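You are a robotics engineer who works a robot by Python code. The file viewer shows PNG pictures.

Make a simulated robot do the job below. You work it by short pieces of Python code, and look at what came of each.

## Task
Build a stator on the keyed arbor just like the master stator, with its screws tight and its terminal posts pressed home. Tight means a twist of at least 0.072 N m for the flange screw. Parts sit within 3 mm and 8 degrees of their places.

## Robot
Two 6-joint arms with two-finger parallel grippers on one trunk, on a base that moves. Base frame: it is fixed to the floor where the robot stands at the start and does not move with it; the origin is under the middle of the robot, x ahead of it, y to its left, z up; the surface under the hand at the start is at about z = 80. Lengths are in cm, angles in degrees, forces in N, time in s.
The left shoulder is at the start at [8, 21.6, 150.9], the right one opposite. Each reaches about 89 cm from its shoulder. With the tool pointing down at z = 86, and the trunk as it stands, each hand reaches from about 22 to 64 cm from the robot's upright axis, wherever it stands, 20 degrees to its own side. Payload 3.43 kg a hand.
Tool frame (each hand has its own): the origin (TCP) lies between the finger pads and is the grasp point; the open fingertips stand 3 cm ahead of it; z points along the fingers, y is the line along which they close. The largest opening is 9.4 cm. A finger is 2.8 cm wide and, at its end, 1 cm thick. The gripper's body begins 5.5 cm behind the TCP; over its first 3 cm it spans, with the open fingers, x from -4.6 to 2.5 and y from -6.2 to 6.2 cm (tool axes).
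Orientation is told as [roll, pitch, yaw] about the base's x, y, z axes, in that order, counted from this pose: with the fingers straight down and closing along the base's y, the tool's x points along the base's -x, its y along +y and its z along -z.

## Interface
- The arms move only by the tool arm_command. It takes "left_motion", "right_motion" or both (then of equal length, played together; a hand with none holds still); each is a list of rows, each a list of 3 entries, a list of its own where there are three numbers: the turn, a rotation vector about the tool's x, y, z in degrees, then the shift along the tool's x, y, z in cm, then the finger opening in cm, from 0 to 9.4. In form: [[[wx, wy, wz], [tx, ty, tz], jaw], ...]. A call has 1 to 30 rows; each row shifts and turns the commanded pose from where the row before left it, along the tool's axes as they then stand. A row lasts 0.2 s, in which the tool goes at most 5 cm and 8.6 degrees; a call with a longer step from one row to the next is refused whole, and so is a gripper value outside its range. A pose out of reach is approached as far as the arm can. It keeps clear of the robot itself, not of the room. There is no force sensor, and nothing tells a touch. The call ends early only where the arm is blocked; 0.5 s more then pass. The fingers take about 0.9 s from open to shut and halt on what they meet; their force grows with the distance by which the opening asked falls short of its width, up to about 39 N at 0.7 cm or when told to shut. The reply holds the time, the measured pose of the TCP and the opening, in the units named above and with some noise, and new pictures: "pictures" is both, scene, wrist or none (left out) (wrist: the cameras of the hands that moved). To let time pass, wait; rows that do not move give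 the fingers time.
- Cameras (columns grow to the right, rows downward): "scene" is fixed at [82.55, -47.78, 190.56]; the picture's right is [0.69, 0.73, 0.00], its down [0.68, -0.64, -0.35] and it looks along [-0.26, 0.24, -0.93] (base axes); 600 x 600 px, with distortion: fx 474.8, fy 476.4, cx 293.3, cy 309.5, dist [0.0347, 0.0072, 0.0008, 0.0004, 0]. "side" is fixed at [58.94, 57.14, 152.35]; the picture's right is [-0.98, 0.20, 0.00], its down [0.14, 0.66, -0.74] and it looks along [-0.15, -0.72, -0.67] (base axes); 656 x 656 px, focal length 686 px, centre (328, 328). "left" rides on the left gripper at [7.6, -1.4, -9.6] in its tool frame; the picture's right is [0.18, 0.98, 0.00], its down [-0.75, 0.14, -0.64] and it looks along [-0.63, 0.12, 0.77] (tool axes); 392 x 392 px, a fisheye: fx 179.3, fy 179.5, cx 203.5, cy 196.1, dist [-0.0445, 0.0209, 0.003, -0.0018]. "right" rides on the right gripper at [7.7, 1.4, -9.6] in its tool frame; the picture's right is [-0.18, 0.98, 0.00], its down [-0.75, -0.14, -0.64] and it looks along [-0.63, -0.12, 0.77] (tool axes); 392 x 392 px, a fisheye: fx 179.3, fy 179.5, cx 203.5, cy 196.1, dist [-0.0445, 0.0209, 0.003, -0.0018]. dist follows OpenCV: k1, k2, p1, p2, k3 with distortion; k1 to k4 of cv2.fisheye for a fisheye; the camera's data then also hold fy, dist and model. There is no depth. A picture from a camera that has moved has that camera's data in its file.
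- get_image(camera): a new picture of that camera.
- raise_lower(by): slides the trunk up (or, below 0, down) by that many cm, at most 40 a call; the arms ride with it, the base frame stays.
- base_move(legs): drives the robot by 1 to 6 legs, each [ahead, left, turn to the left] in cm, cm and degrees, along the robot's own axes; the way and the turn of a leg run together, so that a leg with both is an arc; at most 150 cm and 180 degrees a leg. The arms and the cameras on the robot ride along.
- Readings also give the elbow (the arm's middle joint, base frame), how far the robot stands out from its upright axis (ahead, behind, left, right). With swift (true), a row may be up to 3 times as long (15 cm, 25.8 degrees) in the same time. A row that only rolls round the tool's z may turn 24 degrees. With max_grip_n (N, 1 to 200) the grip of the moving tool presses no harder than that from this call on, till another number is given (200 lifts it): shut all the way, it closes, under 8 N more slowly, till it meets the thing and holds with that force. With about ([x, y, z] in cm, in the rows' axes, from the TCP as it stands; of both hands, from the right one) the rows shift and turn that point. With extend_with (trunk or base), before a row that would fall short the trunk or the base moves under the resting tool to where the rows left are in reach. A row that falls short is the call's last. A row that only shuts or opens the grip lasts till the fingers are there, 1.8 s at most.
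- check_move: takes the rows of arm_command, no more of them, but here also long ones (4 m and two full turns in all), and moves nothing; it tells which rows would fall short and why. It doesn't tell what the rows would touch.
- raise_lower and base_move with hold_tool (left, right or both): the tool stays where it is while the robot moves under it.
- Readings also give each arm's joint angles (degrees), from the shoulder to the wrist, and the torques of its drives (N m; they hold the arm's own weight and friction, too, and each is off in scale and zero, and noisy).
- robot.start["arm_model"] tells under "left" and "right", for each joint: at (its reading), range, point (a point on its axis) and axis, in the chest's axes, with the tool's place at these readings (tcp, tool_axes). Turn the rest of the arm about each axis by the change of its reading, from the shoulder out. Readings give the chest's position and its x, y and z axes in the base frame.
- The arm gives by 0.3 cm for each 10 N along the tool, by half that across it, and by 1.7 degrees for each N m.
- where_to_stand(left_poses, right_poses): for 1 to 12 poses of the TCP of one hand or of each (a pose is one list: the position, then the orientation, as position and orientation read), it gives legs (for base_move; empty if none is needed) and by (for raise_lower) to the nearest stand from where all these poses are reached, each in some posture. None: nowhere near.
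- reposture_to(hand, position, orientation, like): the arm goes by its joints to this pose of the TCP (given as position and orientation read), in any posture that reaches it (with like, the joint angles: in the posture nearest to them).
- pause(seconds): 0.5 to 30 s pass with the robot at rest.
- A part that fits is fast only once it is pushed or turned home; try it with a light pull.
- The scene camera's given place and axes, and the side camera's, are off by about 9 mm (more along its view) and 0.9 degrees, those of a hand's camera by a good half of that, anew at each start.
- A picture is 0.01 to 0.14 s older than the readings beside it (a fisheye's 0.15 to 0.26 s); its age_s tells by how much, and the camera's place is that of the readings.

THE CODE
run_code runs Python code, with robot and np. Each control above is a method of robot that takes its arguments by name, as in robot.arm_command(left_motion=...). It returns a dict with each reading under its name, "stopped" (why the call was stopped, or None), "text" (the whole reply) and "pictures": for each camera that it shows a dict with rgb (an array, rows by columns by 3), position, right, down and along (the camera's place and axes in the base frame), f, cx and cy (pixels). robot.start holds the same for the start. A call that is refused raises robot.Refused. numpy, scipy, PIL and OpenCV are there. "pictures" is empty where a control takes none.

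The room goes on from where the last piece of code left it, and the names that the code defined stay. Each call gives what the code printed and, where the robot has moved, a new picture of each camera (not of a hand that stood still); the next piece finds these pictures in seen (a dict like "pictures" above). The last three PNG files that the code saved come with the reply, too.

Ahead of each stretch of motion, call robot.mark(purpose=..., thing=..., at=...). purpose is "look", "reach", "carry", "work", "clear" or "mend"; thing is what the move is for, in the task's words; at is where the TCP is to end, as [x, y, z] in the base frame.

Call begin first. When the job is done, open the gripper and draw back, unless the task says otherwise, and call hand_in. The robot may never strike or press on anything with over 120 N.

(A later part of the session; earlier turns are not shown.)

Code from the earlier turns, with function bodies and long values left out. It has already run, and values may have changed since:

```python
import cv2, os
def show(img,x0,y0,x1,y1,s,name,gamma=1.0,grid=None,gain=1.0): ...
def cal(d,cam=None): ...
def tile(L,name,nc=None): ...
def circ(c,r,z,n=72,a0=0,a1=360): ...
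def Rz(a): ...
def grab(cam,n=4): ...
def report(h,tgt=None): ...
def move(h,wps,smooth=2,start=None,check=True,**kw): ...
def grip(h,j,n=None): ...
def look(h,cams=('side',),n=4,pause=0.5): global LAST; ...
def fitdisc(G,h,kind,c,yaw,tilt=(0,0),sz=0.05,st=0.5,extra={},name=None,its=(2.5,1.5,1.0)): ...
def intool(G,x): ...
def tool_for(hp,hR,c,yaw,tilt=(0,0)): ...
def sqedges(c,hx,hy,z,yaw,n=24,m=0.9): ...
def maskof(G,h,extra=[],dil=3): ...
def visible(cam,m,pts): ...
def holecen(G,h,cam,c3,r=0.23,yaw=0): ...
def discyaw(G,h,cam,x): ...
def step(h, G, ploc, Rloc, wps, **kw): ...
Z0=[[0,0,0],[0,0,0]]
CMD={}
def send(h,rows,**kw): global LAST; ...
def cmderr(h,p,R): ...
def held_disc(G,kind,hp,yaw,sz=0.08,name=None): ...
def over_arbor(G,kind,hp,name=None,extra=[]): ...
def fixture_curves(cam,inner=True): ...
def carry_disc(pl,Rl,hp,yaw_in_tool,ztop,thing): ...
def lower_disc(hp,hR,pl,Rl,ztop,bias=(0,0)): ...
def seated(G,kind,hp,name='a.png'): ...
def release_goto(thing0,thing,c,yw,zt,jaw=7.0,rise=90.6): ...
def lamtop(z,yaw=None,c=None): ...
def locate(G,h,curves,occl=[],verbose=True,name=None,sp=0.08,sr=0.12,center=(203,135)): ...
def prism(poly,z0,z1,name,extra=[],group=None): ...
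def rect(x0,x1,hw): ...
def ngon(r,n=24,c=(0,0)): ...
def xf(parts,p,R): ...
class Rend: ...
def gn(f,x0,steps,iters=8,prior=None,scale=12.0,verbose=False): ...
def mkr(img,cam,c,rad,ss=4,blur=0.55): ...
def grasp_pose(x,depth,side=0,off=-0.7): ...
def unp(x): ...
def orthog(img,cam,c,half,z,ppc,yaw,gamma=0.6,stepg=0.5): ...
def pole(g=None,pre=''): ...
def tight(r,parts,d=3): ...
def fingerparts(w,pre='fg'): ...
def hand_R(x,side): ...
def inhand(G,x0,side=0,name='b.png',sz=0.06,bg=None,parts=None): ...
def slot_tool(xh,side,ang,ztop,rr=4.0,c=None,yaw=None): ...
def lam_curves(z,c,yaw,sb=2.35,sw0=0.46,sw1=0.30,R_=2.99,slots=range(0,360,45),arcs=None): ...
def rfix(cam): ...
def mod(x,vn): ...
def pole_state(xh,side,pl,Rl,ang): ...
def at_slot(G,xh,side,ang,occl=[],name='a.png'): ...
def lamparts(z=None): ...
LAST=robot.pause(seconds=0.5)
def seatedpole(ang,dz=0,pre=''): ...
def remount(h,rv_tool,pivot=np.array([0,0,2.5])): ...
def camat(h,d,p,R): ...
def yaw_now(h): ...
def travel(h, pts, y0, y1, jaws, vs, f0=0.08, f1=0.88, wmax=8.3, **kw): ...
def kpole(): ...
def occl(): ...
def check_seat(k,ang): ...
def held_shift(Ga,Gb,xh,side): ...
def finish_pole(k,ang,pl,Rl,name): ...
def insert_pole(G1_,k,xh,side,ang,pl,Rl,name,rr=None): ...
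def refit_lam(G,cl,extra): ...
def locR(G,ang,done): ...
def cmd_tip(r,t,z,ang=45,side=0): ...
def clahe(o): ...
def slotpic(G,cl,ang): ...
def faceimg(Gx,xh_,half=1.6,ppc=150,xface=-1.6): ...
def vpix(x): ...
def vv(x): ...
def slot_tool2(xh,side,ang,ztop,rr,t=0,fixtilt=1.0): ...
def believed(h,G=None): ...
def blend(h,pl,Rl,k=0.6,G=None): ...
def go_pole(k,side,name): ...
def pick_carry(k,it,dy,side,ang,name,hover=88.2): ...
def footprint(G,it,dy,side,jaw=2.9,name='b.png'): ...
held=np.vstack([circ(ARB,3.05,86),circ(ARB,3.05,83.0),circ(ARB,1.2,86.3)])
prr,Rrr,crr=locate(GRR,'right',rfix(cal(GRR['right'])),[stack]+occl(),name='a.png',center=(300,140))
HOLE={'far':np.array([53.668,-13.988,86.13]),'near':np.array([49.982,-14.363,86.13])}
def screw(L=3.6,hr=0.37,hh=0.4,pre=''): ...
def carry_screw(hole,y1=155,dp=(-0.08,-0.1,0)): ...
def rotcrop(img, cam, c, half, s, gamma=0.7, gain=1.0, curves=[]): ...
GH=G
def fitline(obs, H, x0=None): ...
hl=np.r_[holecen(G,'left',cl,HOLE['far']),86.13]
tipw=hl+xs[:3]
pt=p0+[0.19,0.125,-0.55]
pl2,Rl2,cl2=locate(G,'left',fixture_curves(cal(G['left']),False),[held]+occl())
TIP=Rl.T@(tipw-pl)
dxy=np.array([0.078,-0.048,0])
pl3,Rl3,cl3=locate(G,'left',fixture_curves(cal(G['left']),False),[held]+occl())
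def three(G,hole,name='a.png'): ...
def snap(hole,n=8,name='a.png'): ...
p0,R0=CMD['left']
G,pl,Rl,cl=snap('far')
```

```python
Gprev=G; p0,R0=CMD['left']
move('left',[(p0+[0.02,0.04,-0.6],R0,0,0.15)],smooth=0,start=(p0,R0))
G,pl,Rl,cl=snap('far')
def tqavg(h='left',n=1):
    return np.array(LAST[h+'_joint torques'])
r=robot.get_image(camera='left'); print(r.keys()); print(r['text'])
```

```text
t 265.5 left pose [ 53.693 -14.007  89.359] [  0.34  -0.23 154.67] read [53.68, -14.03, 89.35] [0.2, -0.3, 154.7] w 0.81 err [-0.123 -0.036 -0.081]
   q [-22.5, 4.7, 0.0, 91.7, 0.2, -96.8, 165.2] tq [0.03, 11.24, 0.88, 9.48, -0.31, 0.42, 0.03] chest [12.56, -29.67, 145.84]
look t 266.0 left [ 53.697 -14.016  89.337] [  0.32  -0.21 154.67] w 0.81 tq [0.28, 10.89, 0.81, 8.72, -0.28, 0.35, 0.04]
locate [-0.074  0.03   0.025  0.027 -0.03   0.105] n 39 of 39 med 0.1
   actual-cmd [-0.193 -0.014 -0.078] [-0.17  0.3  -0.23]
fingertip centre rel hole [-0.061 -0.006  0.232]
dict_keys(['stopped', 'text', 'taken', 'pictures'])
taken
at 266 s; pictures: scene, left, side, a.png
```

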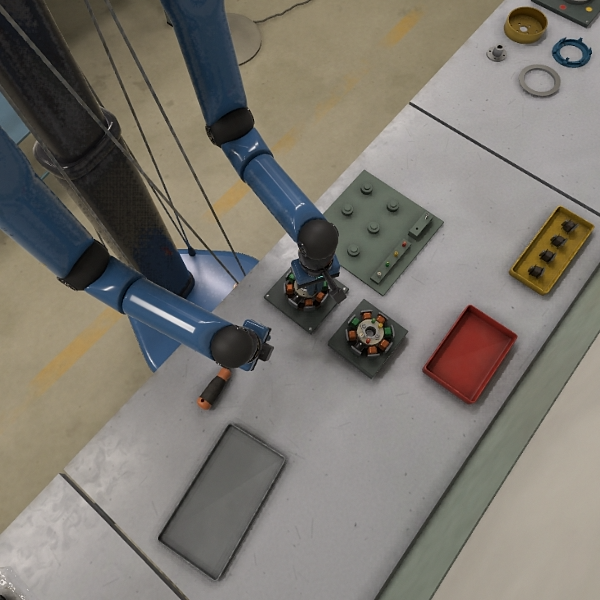

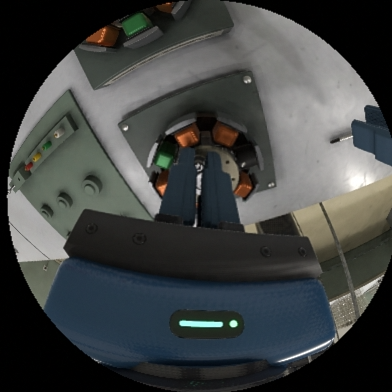

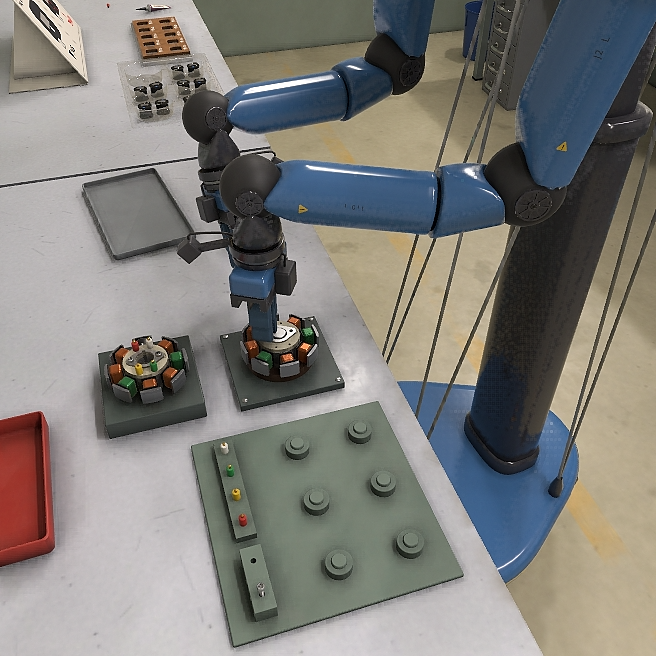

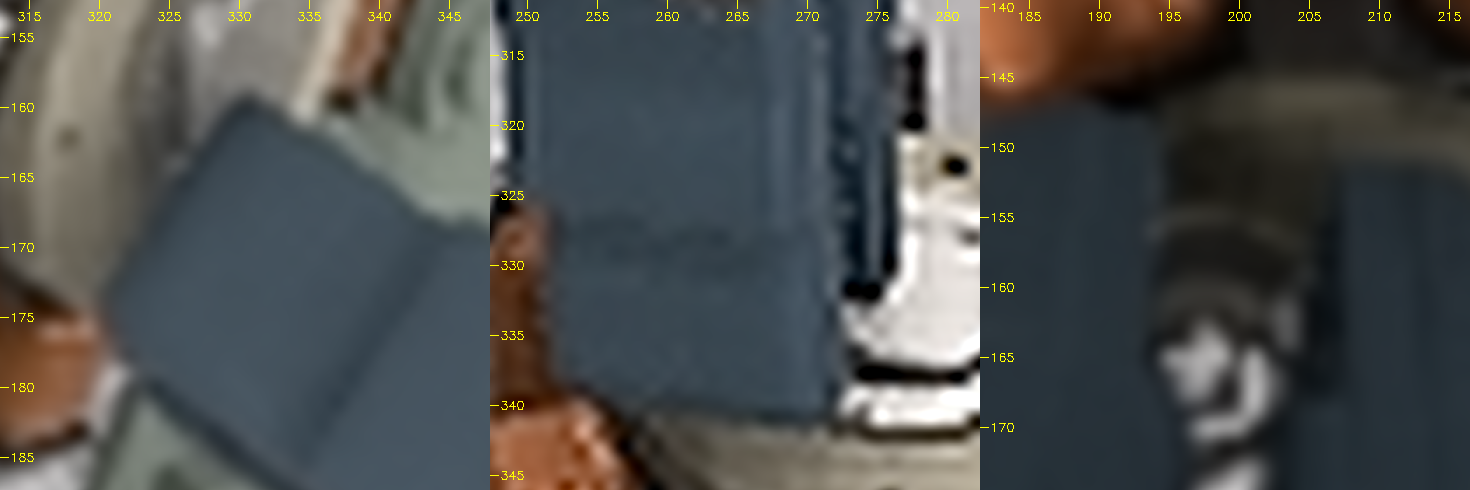

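```python
GA,GB=Gprev,G
tile([show(GA['side']['avg'],235,310,325,390,8,None,0.7,grid=10),show(GB['side']['avg'],235,310,325,390,8,None,0.7,grid=10)],'a.png',2)
tile([show(GA['right']['avg'],275,105,355,195,8,None,0.6,grid=10),show(GB['right']['avg'],275,105,355,195,8,None,0.6,grid=10)],'b.png',2)
def shift(a,b,x0,y0,x1,y1):
    A=a.mean(2).astype(np.float32); B=b.mean(2).astype(np.float32); m=np.zeros(A.shape,np.uint8); m[y0:y1,x0:x1]=1
    pad=6; W=np.eye(2,3,dtype=np.float32); W[:,2]=pad
    cc,W=cv2.findTransformECC(A[y0:y1,x0:x1].copy(),B[y0-pad:y1+pad,x0-pad:x1+pad].copy(),W,cv2.MOTION_TRANSLATION,(3,60,1e-5),None,1)
    return (W[:,2]-pad).round(2),round(cc,3)
for n,b in dict(g45=(250,350,274,372),o90=(278,350,302,374),o135=(300,342,320,366),g180=(298,326,318,344),o225=(286,313,306,326),flange=(282,326,296,340),base=(325,370,345,390)).items(): print(n,shift(GA['side']['avg'],GB['side']['avg'],*b))
for n,b in dict(k=(288,138,312,165),o225=(298,112,322,140),g180=(322,115,336,132),o315=(290,166,316,186),board=(314,135,324,165)).items(): print(n,shift(GA['right']['avg'],GB['right']['avg'],*b))
```

```text
g45 (array([-0.15,  0.24], dtype=float32), 0.889)
o90 (array([0.91, 1.19], dtype=float32), 0.933)
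o135 (array([0.95, 0.25], dtype=float32), 0.962)
g180 (array([ 0.86, -0.29], dtype=float32), 0.859)
o225 (array([0.75, 0.33], dtype=float32), 0.935)
flange (array([-0.09, -0.14], dtype=float32), 0.953)
base (array([-0.01,  0.  ], dtype=float32), 1.0)
k (array([ 0.41, -0.38], dtype=float32), 0.977)
o225 (array([ 0.53, -0.61], dtype=float32), 0.975)
g180 (array([ 0.48, -0.77], dtype=float32), 0.953)
o315 (array([-0.29, -0.02], dtype=float32), 0.912)
board (array([ 0.39, -0.37], dtype=float32), 0.976)
at 266 s; pictures: a.png, b.png
```

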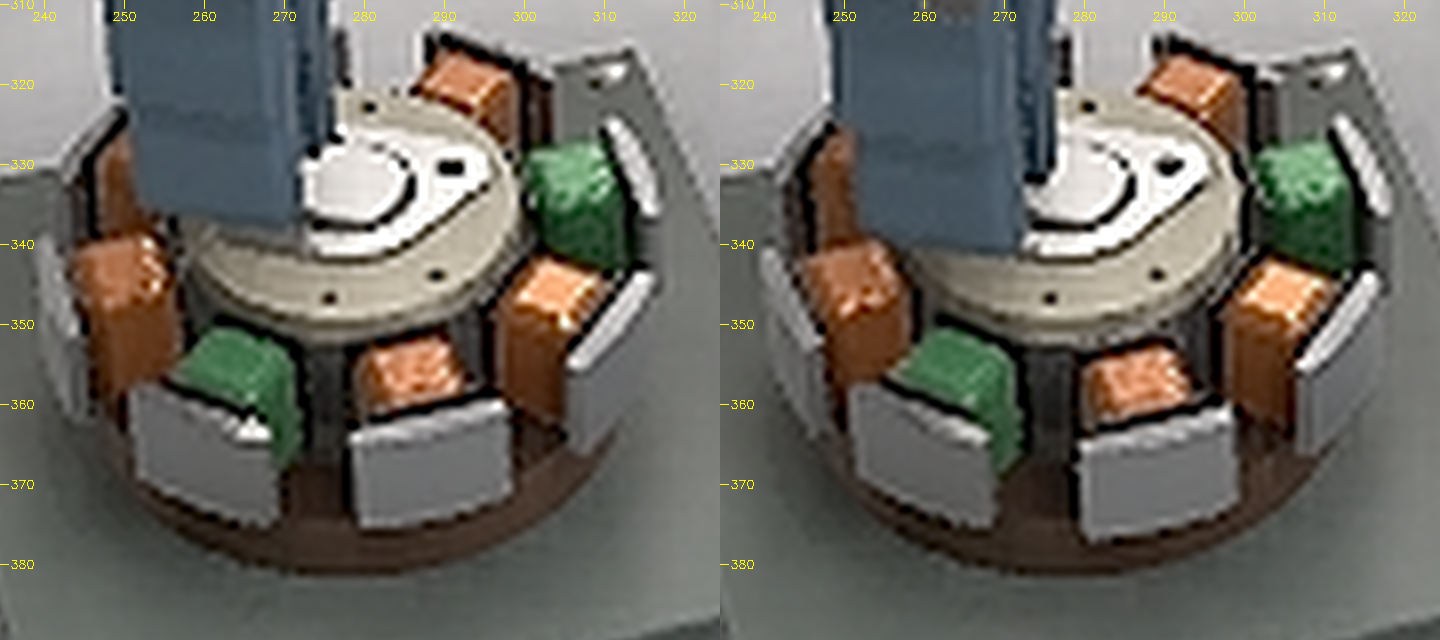

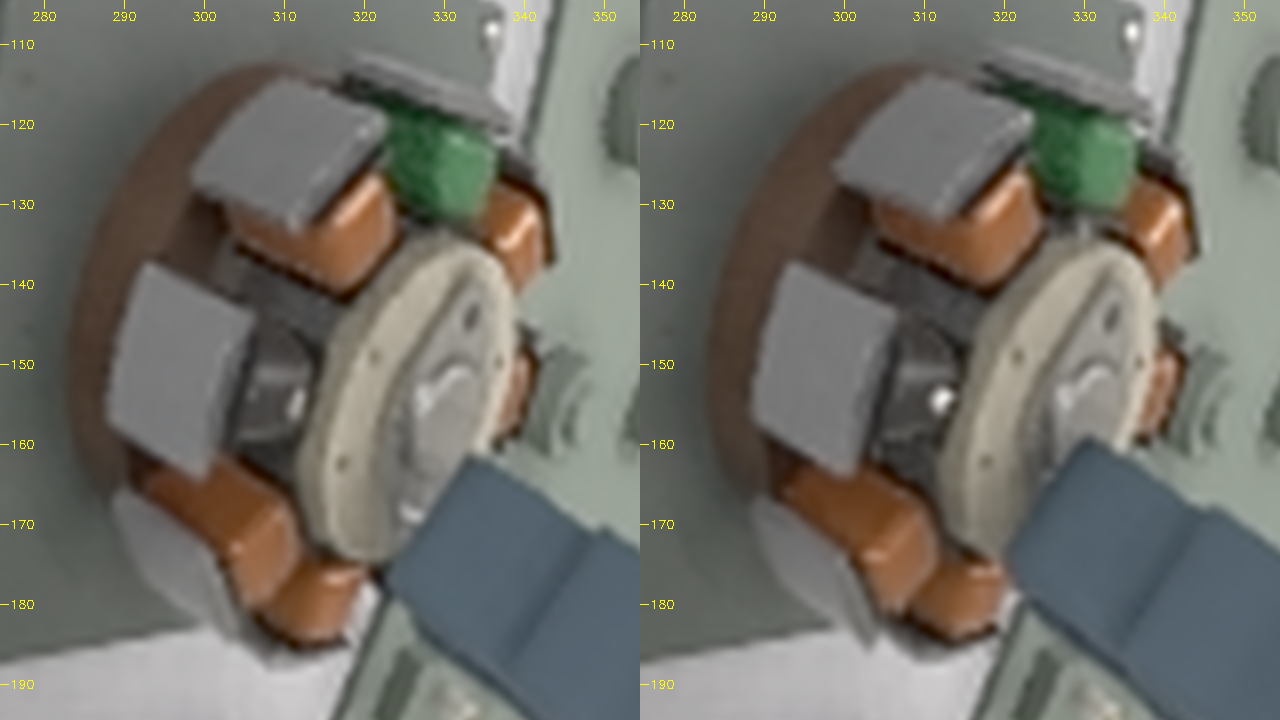

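```python
def ftip(w):
    P_=[]
    for s in(1,-1):
        y=(w+0.17)/2
        P_.append(prism([(-1.4,s*y),(1.4,s*y),(1.4,s*(y+.98)),(-1.4,s*(y+.98))],-0.3,3.0,'f%d'%s,[([0,s,1],[0,s*(y+.75),3.0])]))
        P_.append(prism([(-1.4,s*(y-.1)),(1.4,s*(y-.1)),(1.4,s*(y+1.4)),(-1.4,s*(y+1.4))],-5,-0.3,'g%d'%s))
    return P_
plH,RlH,clH=locate(GH,'left',fixture_curves(cal(GH['left']),False),[held]+occl())
P_=xf(ftip(0.8)+xf(screw(3.2,0.35),np.array([0.02,0,2.63]),np.diag([-1,1,-1.])),plH,RlH)
T=[]
for cam,img in((crr,GH['right']['avg']),(cal(GH['side']),GH['side']['avg'])):
    r=mkr(img,cam,plH+[0,0,-2.5],4.2,6,0.35); r.lines=True; T.append(r.pic(P_,12,0.7)[1])
n=min(t.shape[0] for t in T); tile([t[:n,:n] for t in T],'a.png',2)
```

```text
locate [-0.096  0.021 -0.076 -0.008  0.051  0.064] n 41 of 41 med 0.07
at 266 s; pictures: a.png
```

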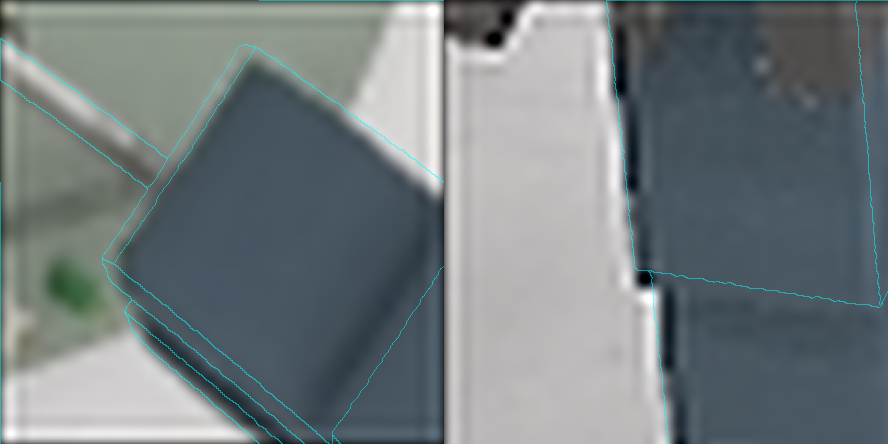

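```python
for cam,img,nm,s in((crr,GH['right']['avg'],'a.png',14),(cal(GH['side']),GH['side']['avg'],'b.png',12)):
    uv=cam.proj(plH+[0,0,-2.5]); r=Rend(img,cam,int(uv[0])-26,int(uv[1])-26,53,53,6,0.35); r.lines=True; tile(r.pic(P_,s,0.7),nm)
```

```text
at 266 s; pictures: a.png, b.png
```

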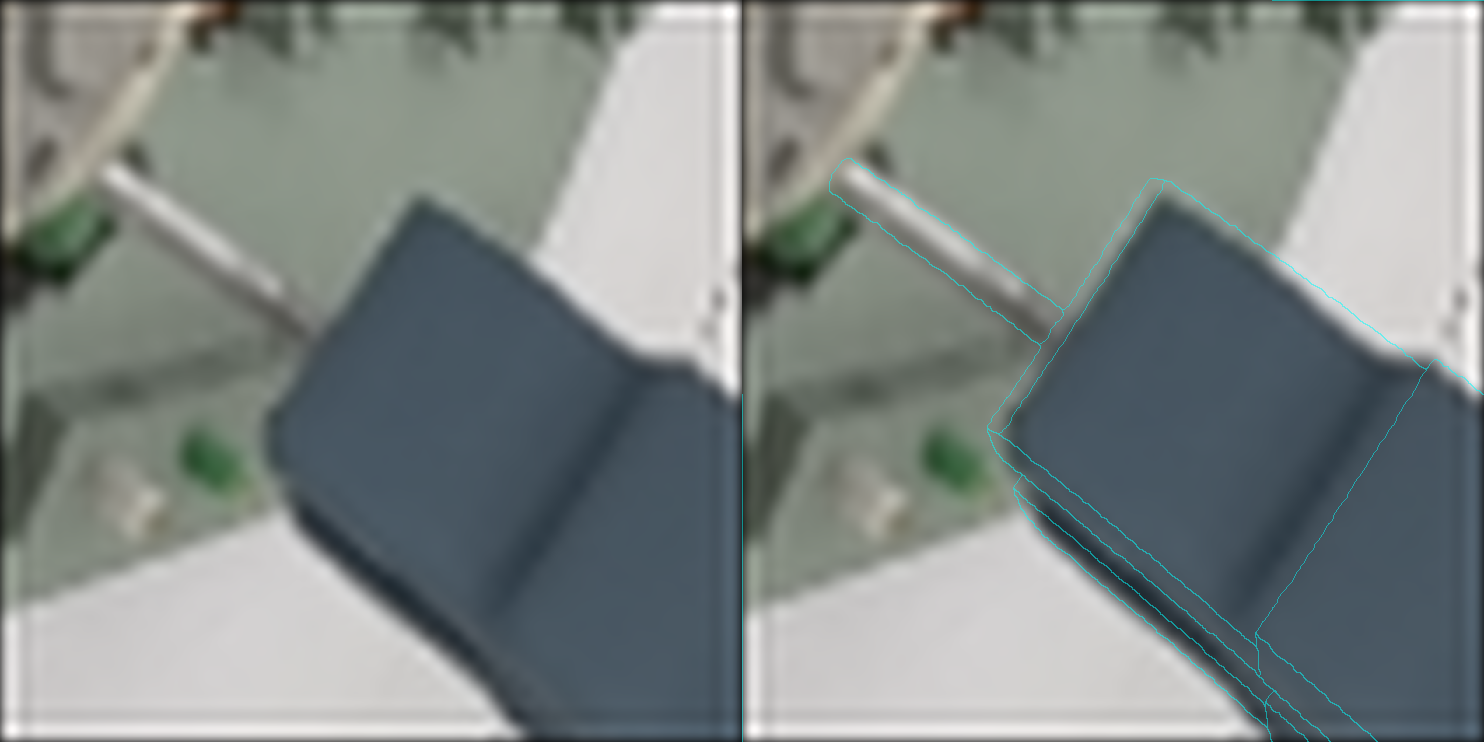

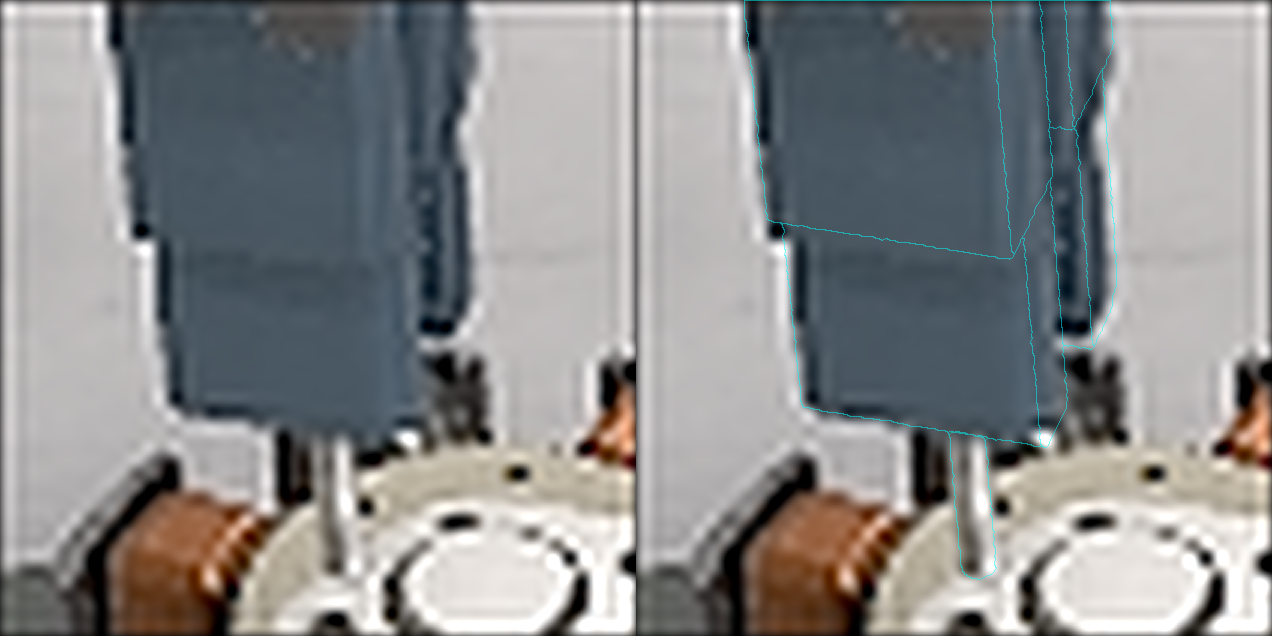

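```python
def roll(deg,jaw,dz=0.0,a=(0,0),dxy=(0,0),step=23.9,**kw):
    # deg>0: clockwise seen from above; dz>0: down; a: axis in the tool frame; dxy: world drift
    n=int(np.ceil(abs(deg)/step-1e-6)); th=deg/n; a=np.r_[a,0.]; R=CMD['left'][1]; rows=[]; js=np.broadcast_to(jaw,(n,)) if np.ndim(jaw)==0 else np.interp(np.arange(n),np.arange(len(jaw)),jaw)
    for i in range(n):
        t=a-Rz(th)@a+R.T@np.r_[dxy,-dz]/n; rows.append([[0,0,th],t.tolist(),float(js[i])]); R=R@Rz(th)
    send('left',rows,**kw); return report('left')
robot.mark(purpose='work',thing='flange screw',at=[*HOLE['far'][:2],89.3])
roll(167,0,dz=0.05,a=(-0.05,0),max_grip_n=12)
G,pl,Rl,cl=snap('far')
```

```text
t 267.8 left pose [ 53.579 -14.108  89.25 ] [ -0.49   0.21 -12.12] read [53.59, -13.91, 89.3] [-0.4, 0.2, -12.2] w 0.81 
   q [-22.4, 4.5, 0.0, 91.9, 0.4, -96.5, -1.7] tq [0.43, 9.55, 0.84, 8.11, -0.17, 0.4, 0.09] chest [12.55, -29.66, 145.85]
look t 268.3 left [ 53.777 -13.999  89.216] [ -0.38   0.19 -11.97] w 0.81 tq [0.12, 9.4, 0.74, 8.09, -0.13, 0.24, 0.09]
locate [-0.068  0.053  0.123  0.018 -0.05   0.004] n 69 of 69 med 0.1
   actual-cmd [-0.013 -0.007 -0.051] [-0.32  0.21  0.04]
fingertip centre rel hole [0.03  0.024 0.209]
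at 268 s; pictures: scene, left, side, a.png
```

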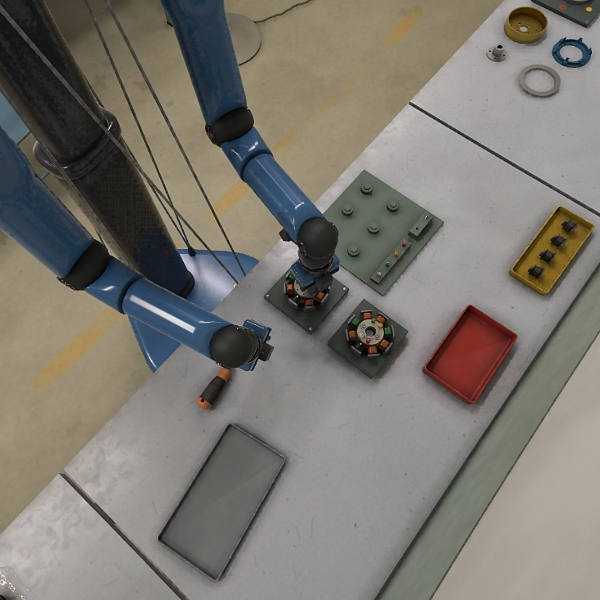

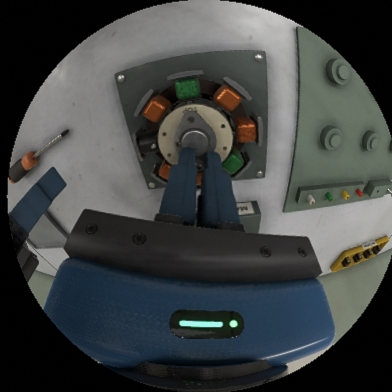

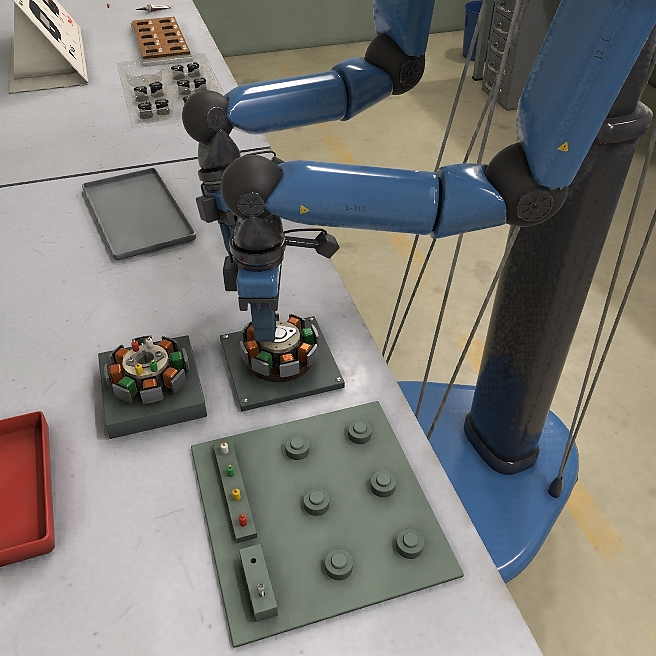

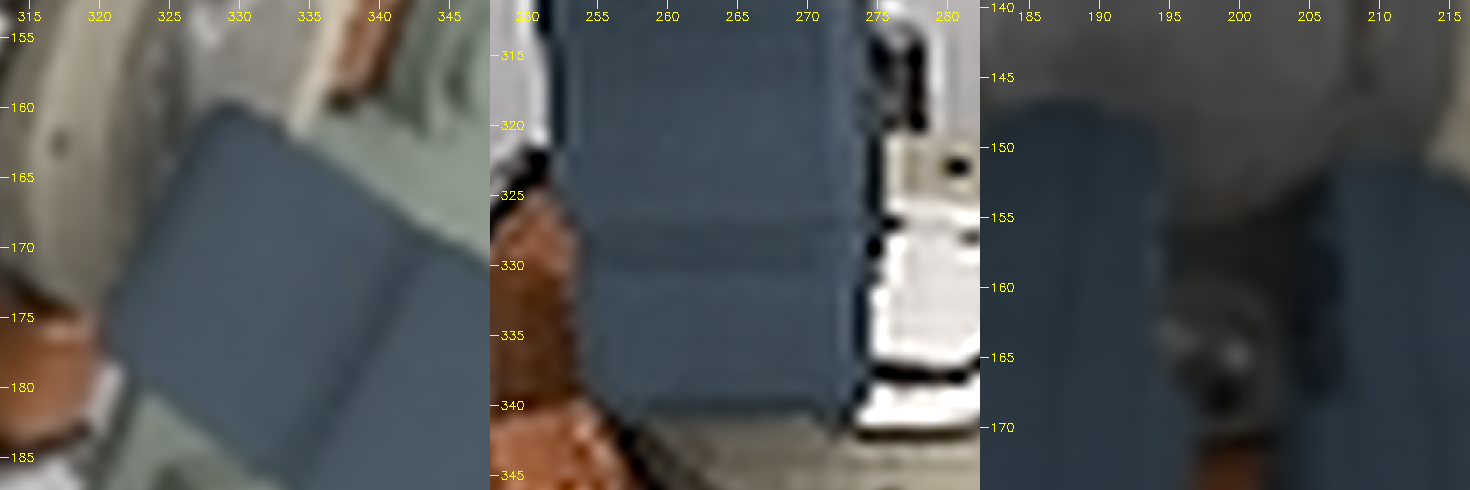

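```python
roll(167,0,dz=0.02,a=(-0.05,0))
G,pl,Rl,cl=snap('far'); GT1=G
```

```text
t 270.1 left pose [ 53.683 -14.12   89.24 ] [  -0.18   -0.26 -178.99] read [53.73, -13.98, 89.26] [-0.2, -0.2, -178.9] w 0.81 
   q [-22.7, 4.6, 0.0, 91.7, -0.1, -96.5, -168.3] tq [0.17, 10.61, 0.81, 8.68, -0.26, 0.15, 0.05] chest [12.57, -29.67, 145.84]
look t 270.6 left [ 53.74  -14.009  89.253] [  -0.11   -0.19 -178.78] w 0.81 tq [0.24, 10.8, 0.58, 8.71, -0.25, 0.21, 0.06]
locate [-0.019  0.028  0.038 -0.012 -0.045  0.159] n 41 of 41 med 0.1
   actual-cmd [-0.099 -0.032 -0.079] [0.09 0.15 0.38]
fingertip centre rel hole [0.046 0.012 0.161]
at 271 s; pictures: scene, left, side, a.png
```

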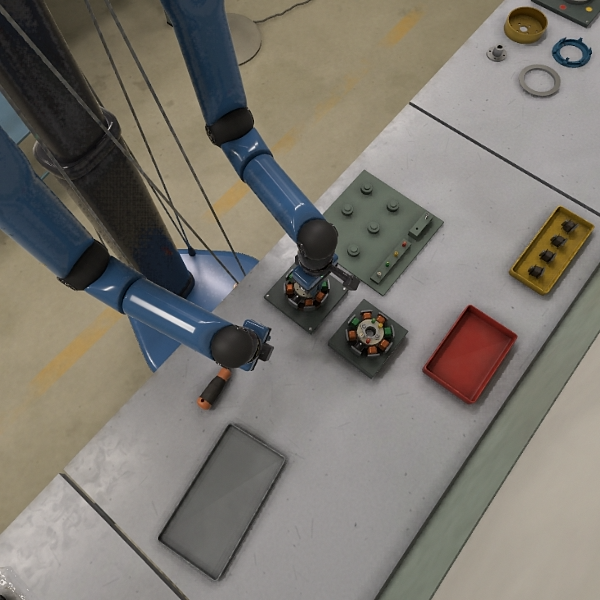

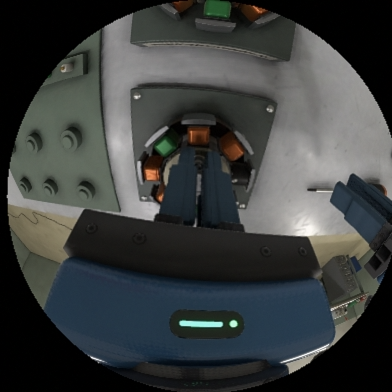

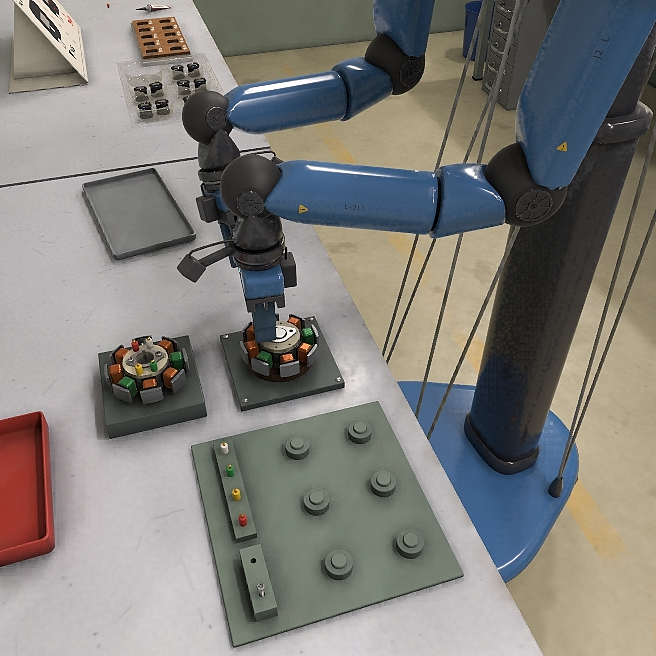

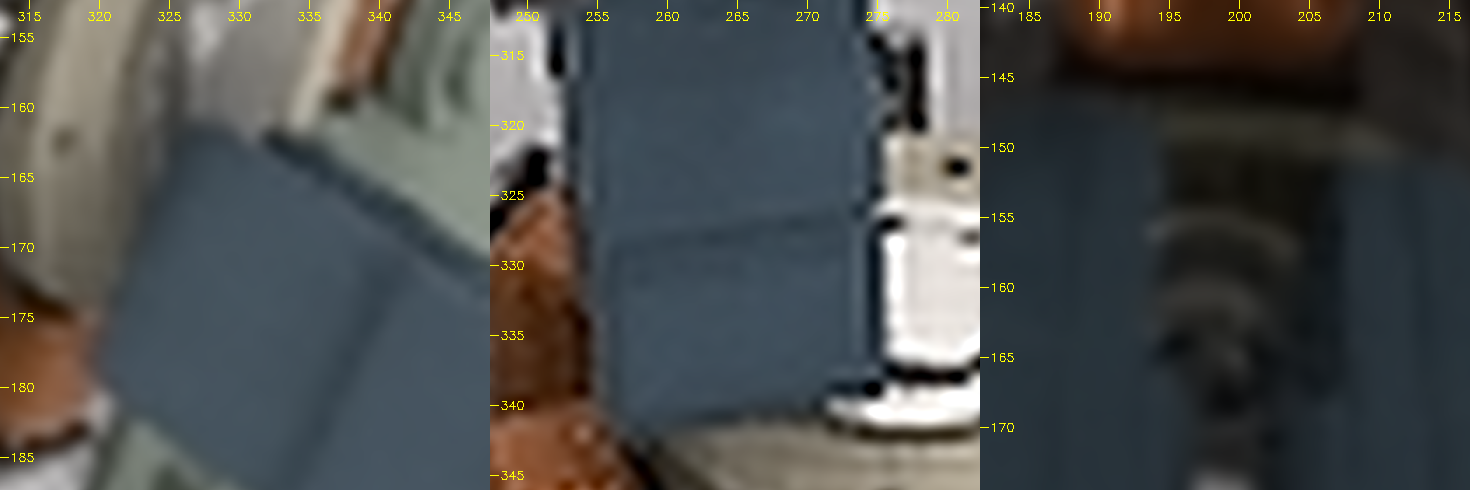

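```python
send('left',[Z0+[1.6]])
roll(-334,1.6,dz=0.0,a=(-0.05,0))
G,pl,Rl,cl=snap('far',n=12); GO1=G
def headpic(G,cl,hole,zt,name='b.png',gain=1.6):
    H=HOLE[hole]; cur=[(circ(H[:2],0.35,zt,20),(0,255,255)),(circ(H[:2],0.35,86.13,20),(255,255,0))]
    a=show(G['left']['avg'],180,145,220,185,18,None,0.8,gain=gain,grid=5); b=a.copy()
    for cv,col in cur:
        for q in cl.proj(cv): cv2.circle(b,(int((q[0]-180+.5)*18),int((q[1]-145+.5)*18)),2,col,-1)
    tile([a,b],name,2)
headpic(G,cl,'far',86.7)
```

```text
t 274.3 left pose [ 53.746 -13.878  89.388] [  0.19   0.05 154.98] read [53.55, -13.93, 89.17] [0.2, -0.1, 155.1] w 1.63 
   q [-22.4, 4.5, 0.0, 91.8, 0.2, -96.4, 165.5] tq [-0.04, 9.97, 0.84, 8.32, -0.12, 0.02, 0.0] chest [12.56, -29.67, 145.84]
look t 274.8 left [ 53.766 -13.874  89.428] [  0.19   0.05 154.96] w 1.63 tq [0.03, 9.95, 0.86, 7.7, -0.09, 0.18, -0.03]
locate [-0.112 -0.026 -0.07   0.034  0.048  0.067] n 40 of 40 med 0.06
   actual-cmd [-0.162  0.071 -0.011] [-0.16  0.09  0.03]
fingertip centre rel hole [-0.019  0.079  0.229]
at 275 s; pictures: scene, left, side, a.png, b.png
```

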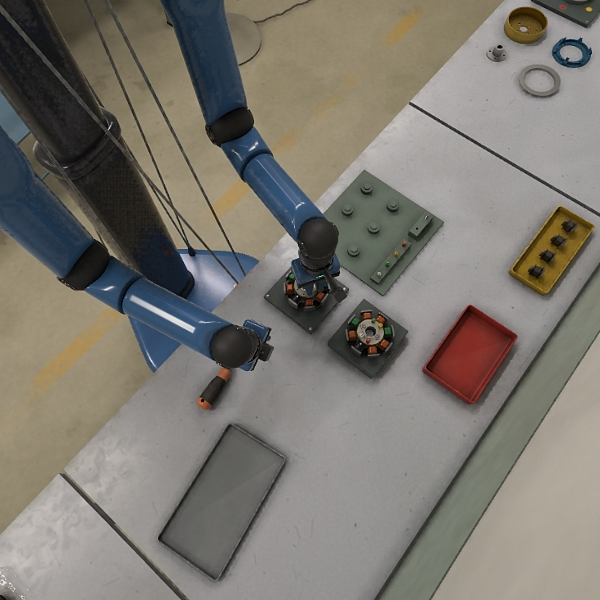

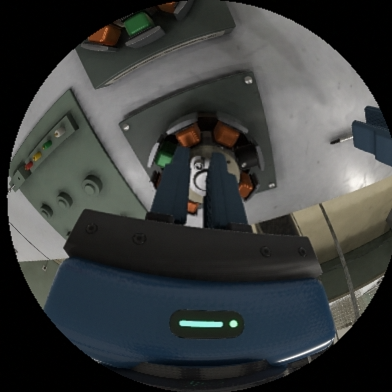

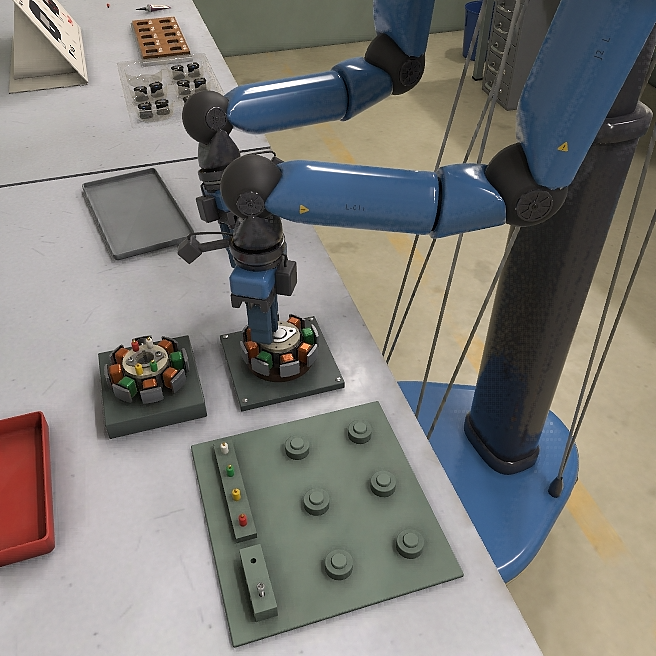

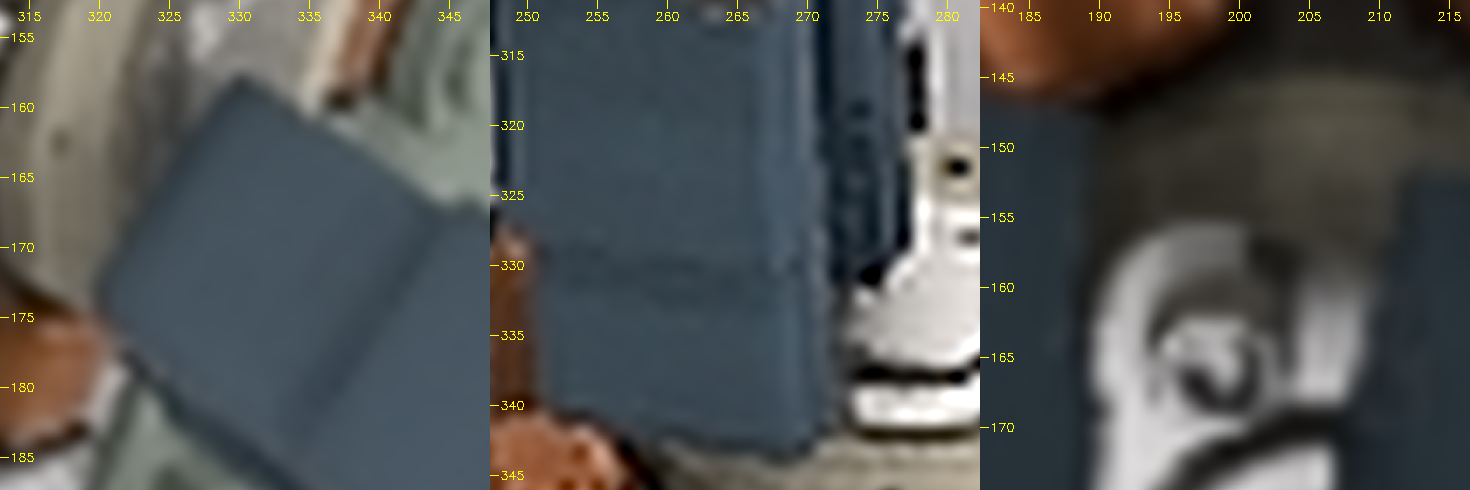

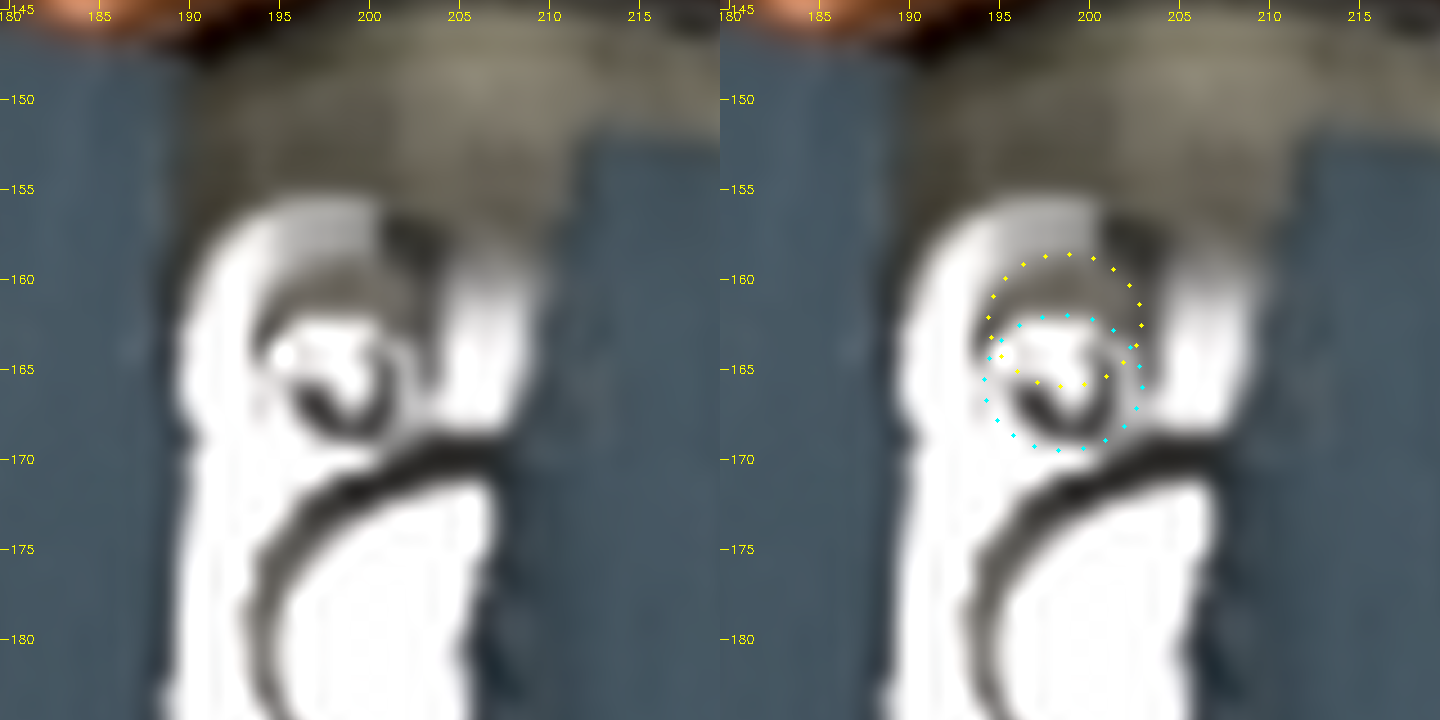

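```python
grip('left',0.0,15)
roll(334,0,dz=0.0,a=(-0.05,0),dxy=(0,-0.03))
G,pl,Rl,cl=snap('far',name=None); GT2=G
tile([show(g['left']['avg'],182,145,217,180,18,None,0.8,gain=2.5,grid=5) for g in(GT1,GT2)],'a.png',2)
```

```text
t 275.8 left pose [ 53.752 -13.918  89.421] [  0.21   0.03 154.98] read [53.56, -13.97, 89.2] [0.2, -0.1, 155.1] w 0.75 
   q [-22.4, 4.6, 0.0, 91.8, 0.2, -96.5, 165.6] tq [0.33, 9.71, 0.88, 7.41, -0.11, 0.19, 0.01] chest [12.54, -29.67, 145.85]
t 279.2 left pose [ 53.738 -14.05   89.251] [   0.24   -0.11 -178.99] read [53.68, -14.07, 89.24] [0.1, -0.1, -179.0] w 0.74 
   q [-22.5, 4.5, 0.0, 91.7, 0.2, -96.4, -168.5] tq [0.37, 10.6, 0.85, 8.53, -0.16, 0.07, 0.09] chest [12.57, -29.68, 145.84]
look t 279.7 left [ 53.74  -14.048  89.246] [   0.23   -0.15 -179.06] w 0.74 tq [0.36, 10.79, 0.86, 8.69, -0.21, 0.2, 0.07]
locate [-0.011  0.043  0.053  0.075 -0.032  0.103] n 44 of 44 med 0.1
   actual-cmd [-0.092 -0.027 -0.072] [-0.16  0.11  0.04]
fingertip centre rel hole [ 0.055 -0.026  0.168]
at 280 s; pictures: scene, left, side, a.png
```

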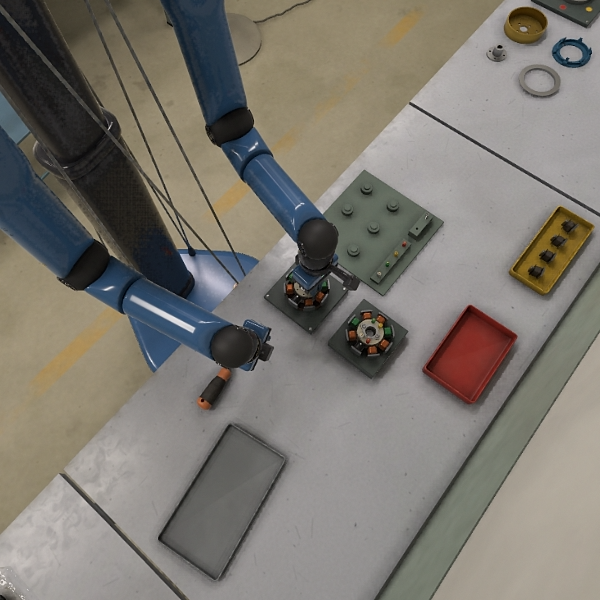

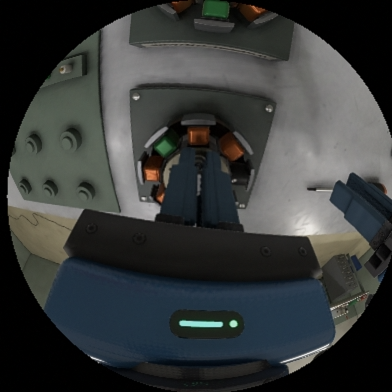

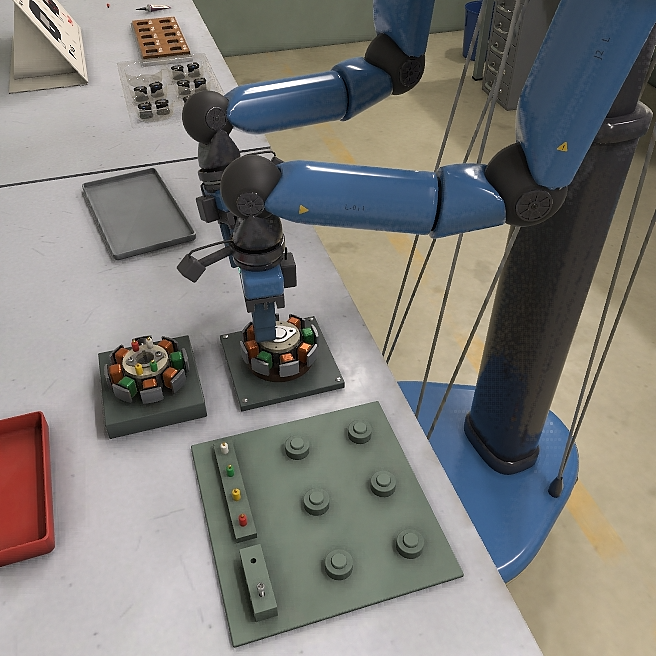

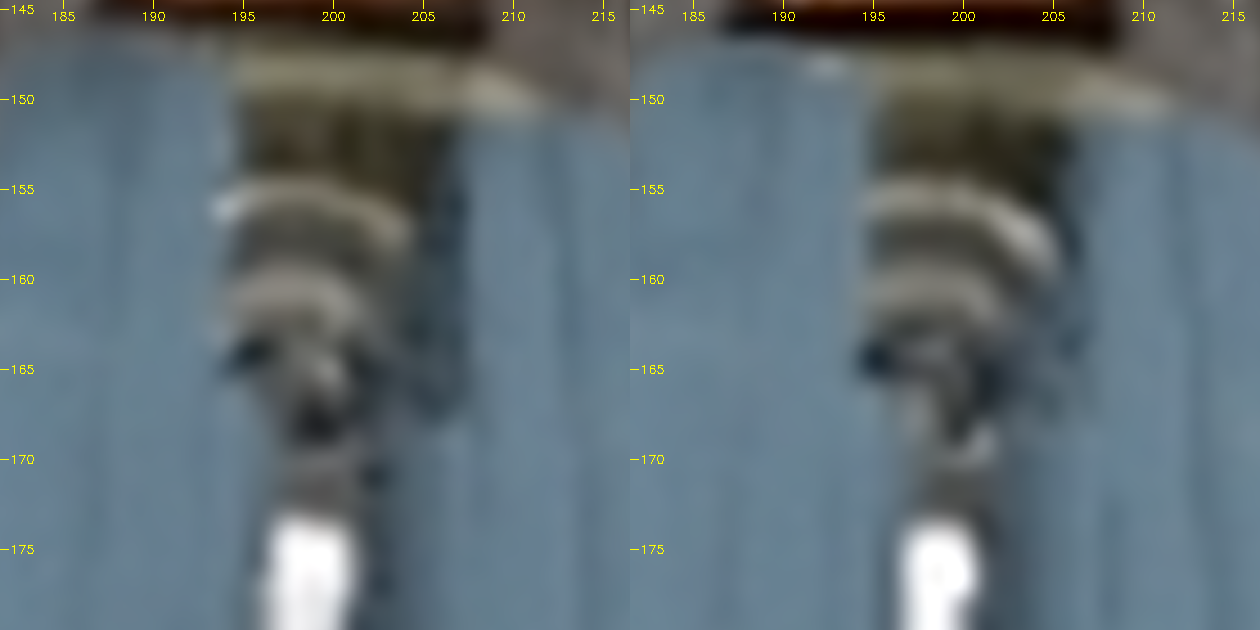

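```python
send('left',[Z0+[1.6]])
roll(-334,1.6,dz=0.0,a=(-0.05,0))
G,pl,Rl,cl=snap('far',n=12,name=None); GO2=G
headpic(G,cl,'far',86.7,gain=1.0)
```

```text
t 283.4 left pose [ 53.667 -13.854  89.29 ] [  0.1    0.17 155.08] read [53.59, -14.02, 89.27] [0.1, 0.1, 155.1] w 1.55 
   q [-22.5, 4.4, 0.0, 92.0, 0.1, -96.3, 165.6] tq [-0.25, 9.71, 0.72, 7.82, -0.16, 0.17, -0.03] chest [12.56, -29.67, 145.84]
look t 283.9 left [ 53.671 -14.043  89.415] [  0.1    0.13 154.79] w 1.55 tq [0.05, 9.42, 0.71, 7.91, -0.12, 0.12, -0.02]
locate [-0.03   0.074 -0.088  0.032  0.058  0.082] n 39 of 39 med 0.11
   actual-cmd [-0.176  0.032 -0.043] [-0.12 -0.02 -0.13]
fingertip centre rel hole [-0.027  0.013  0.197]
at 284 s; pictures: scene, left, side, b.png
```

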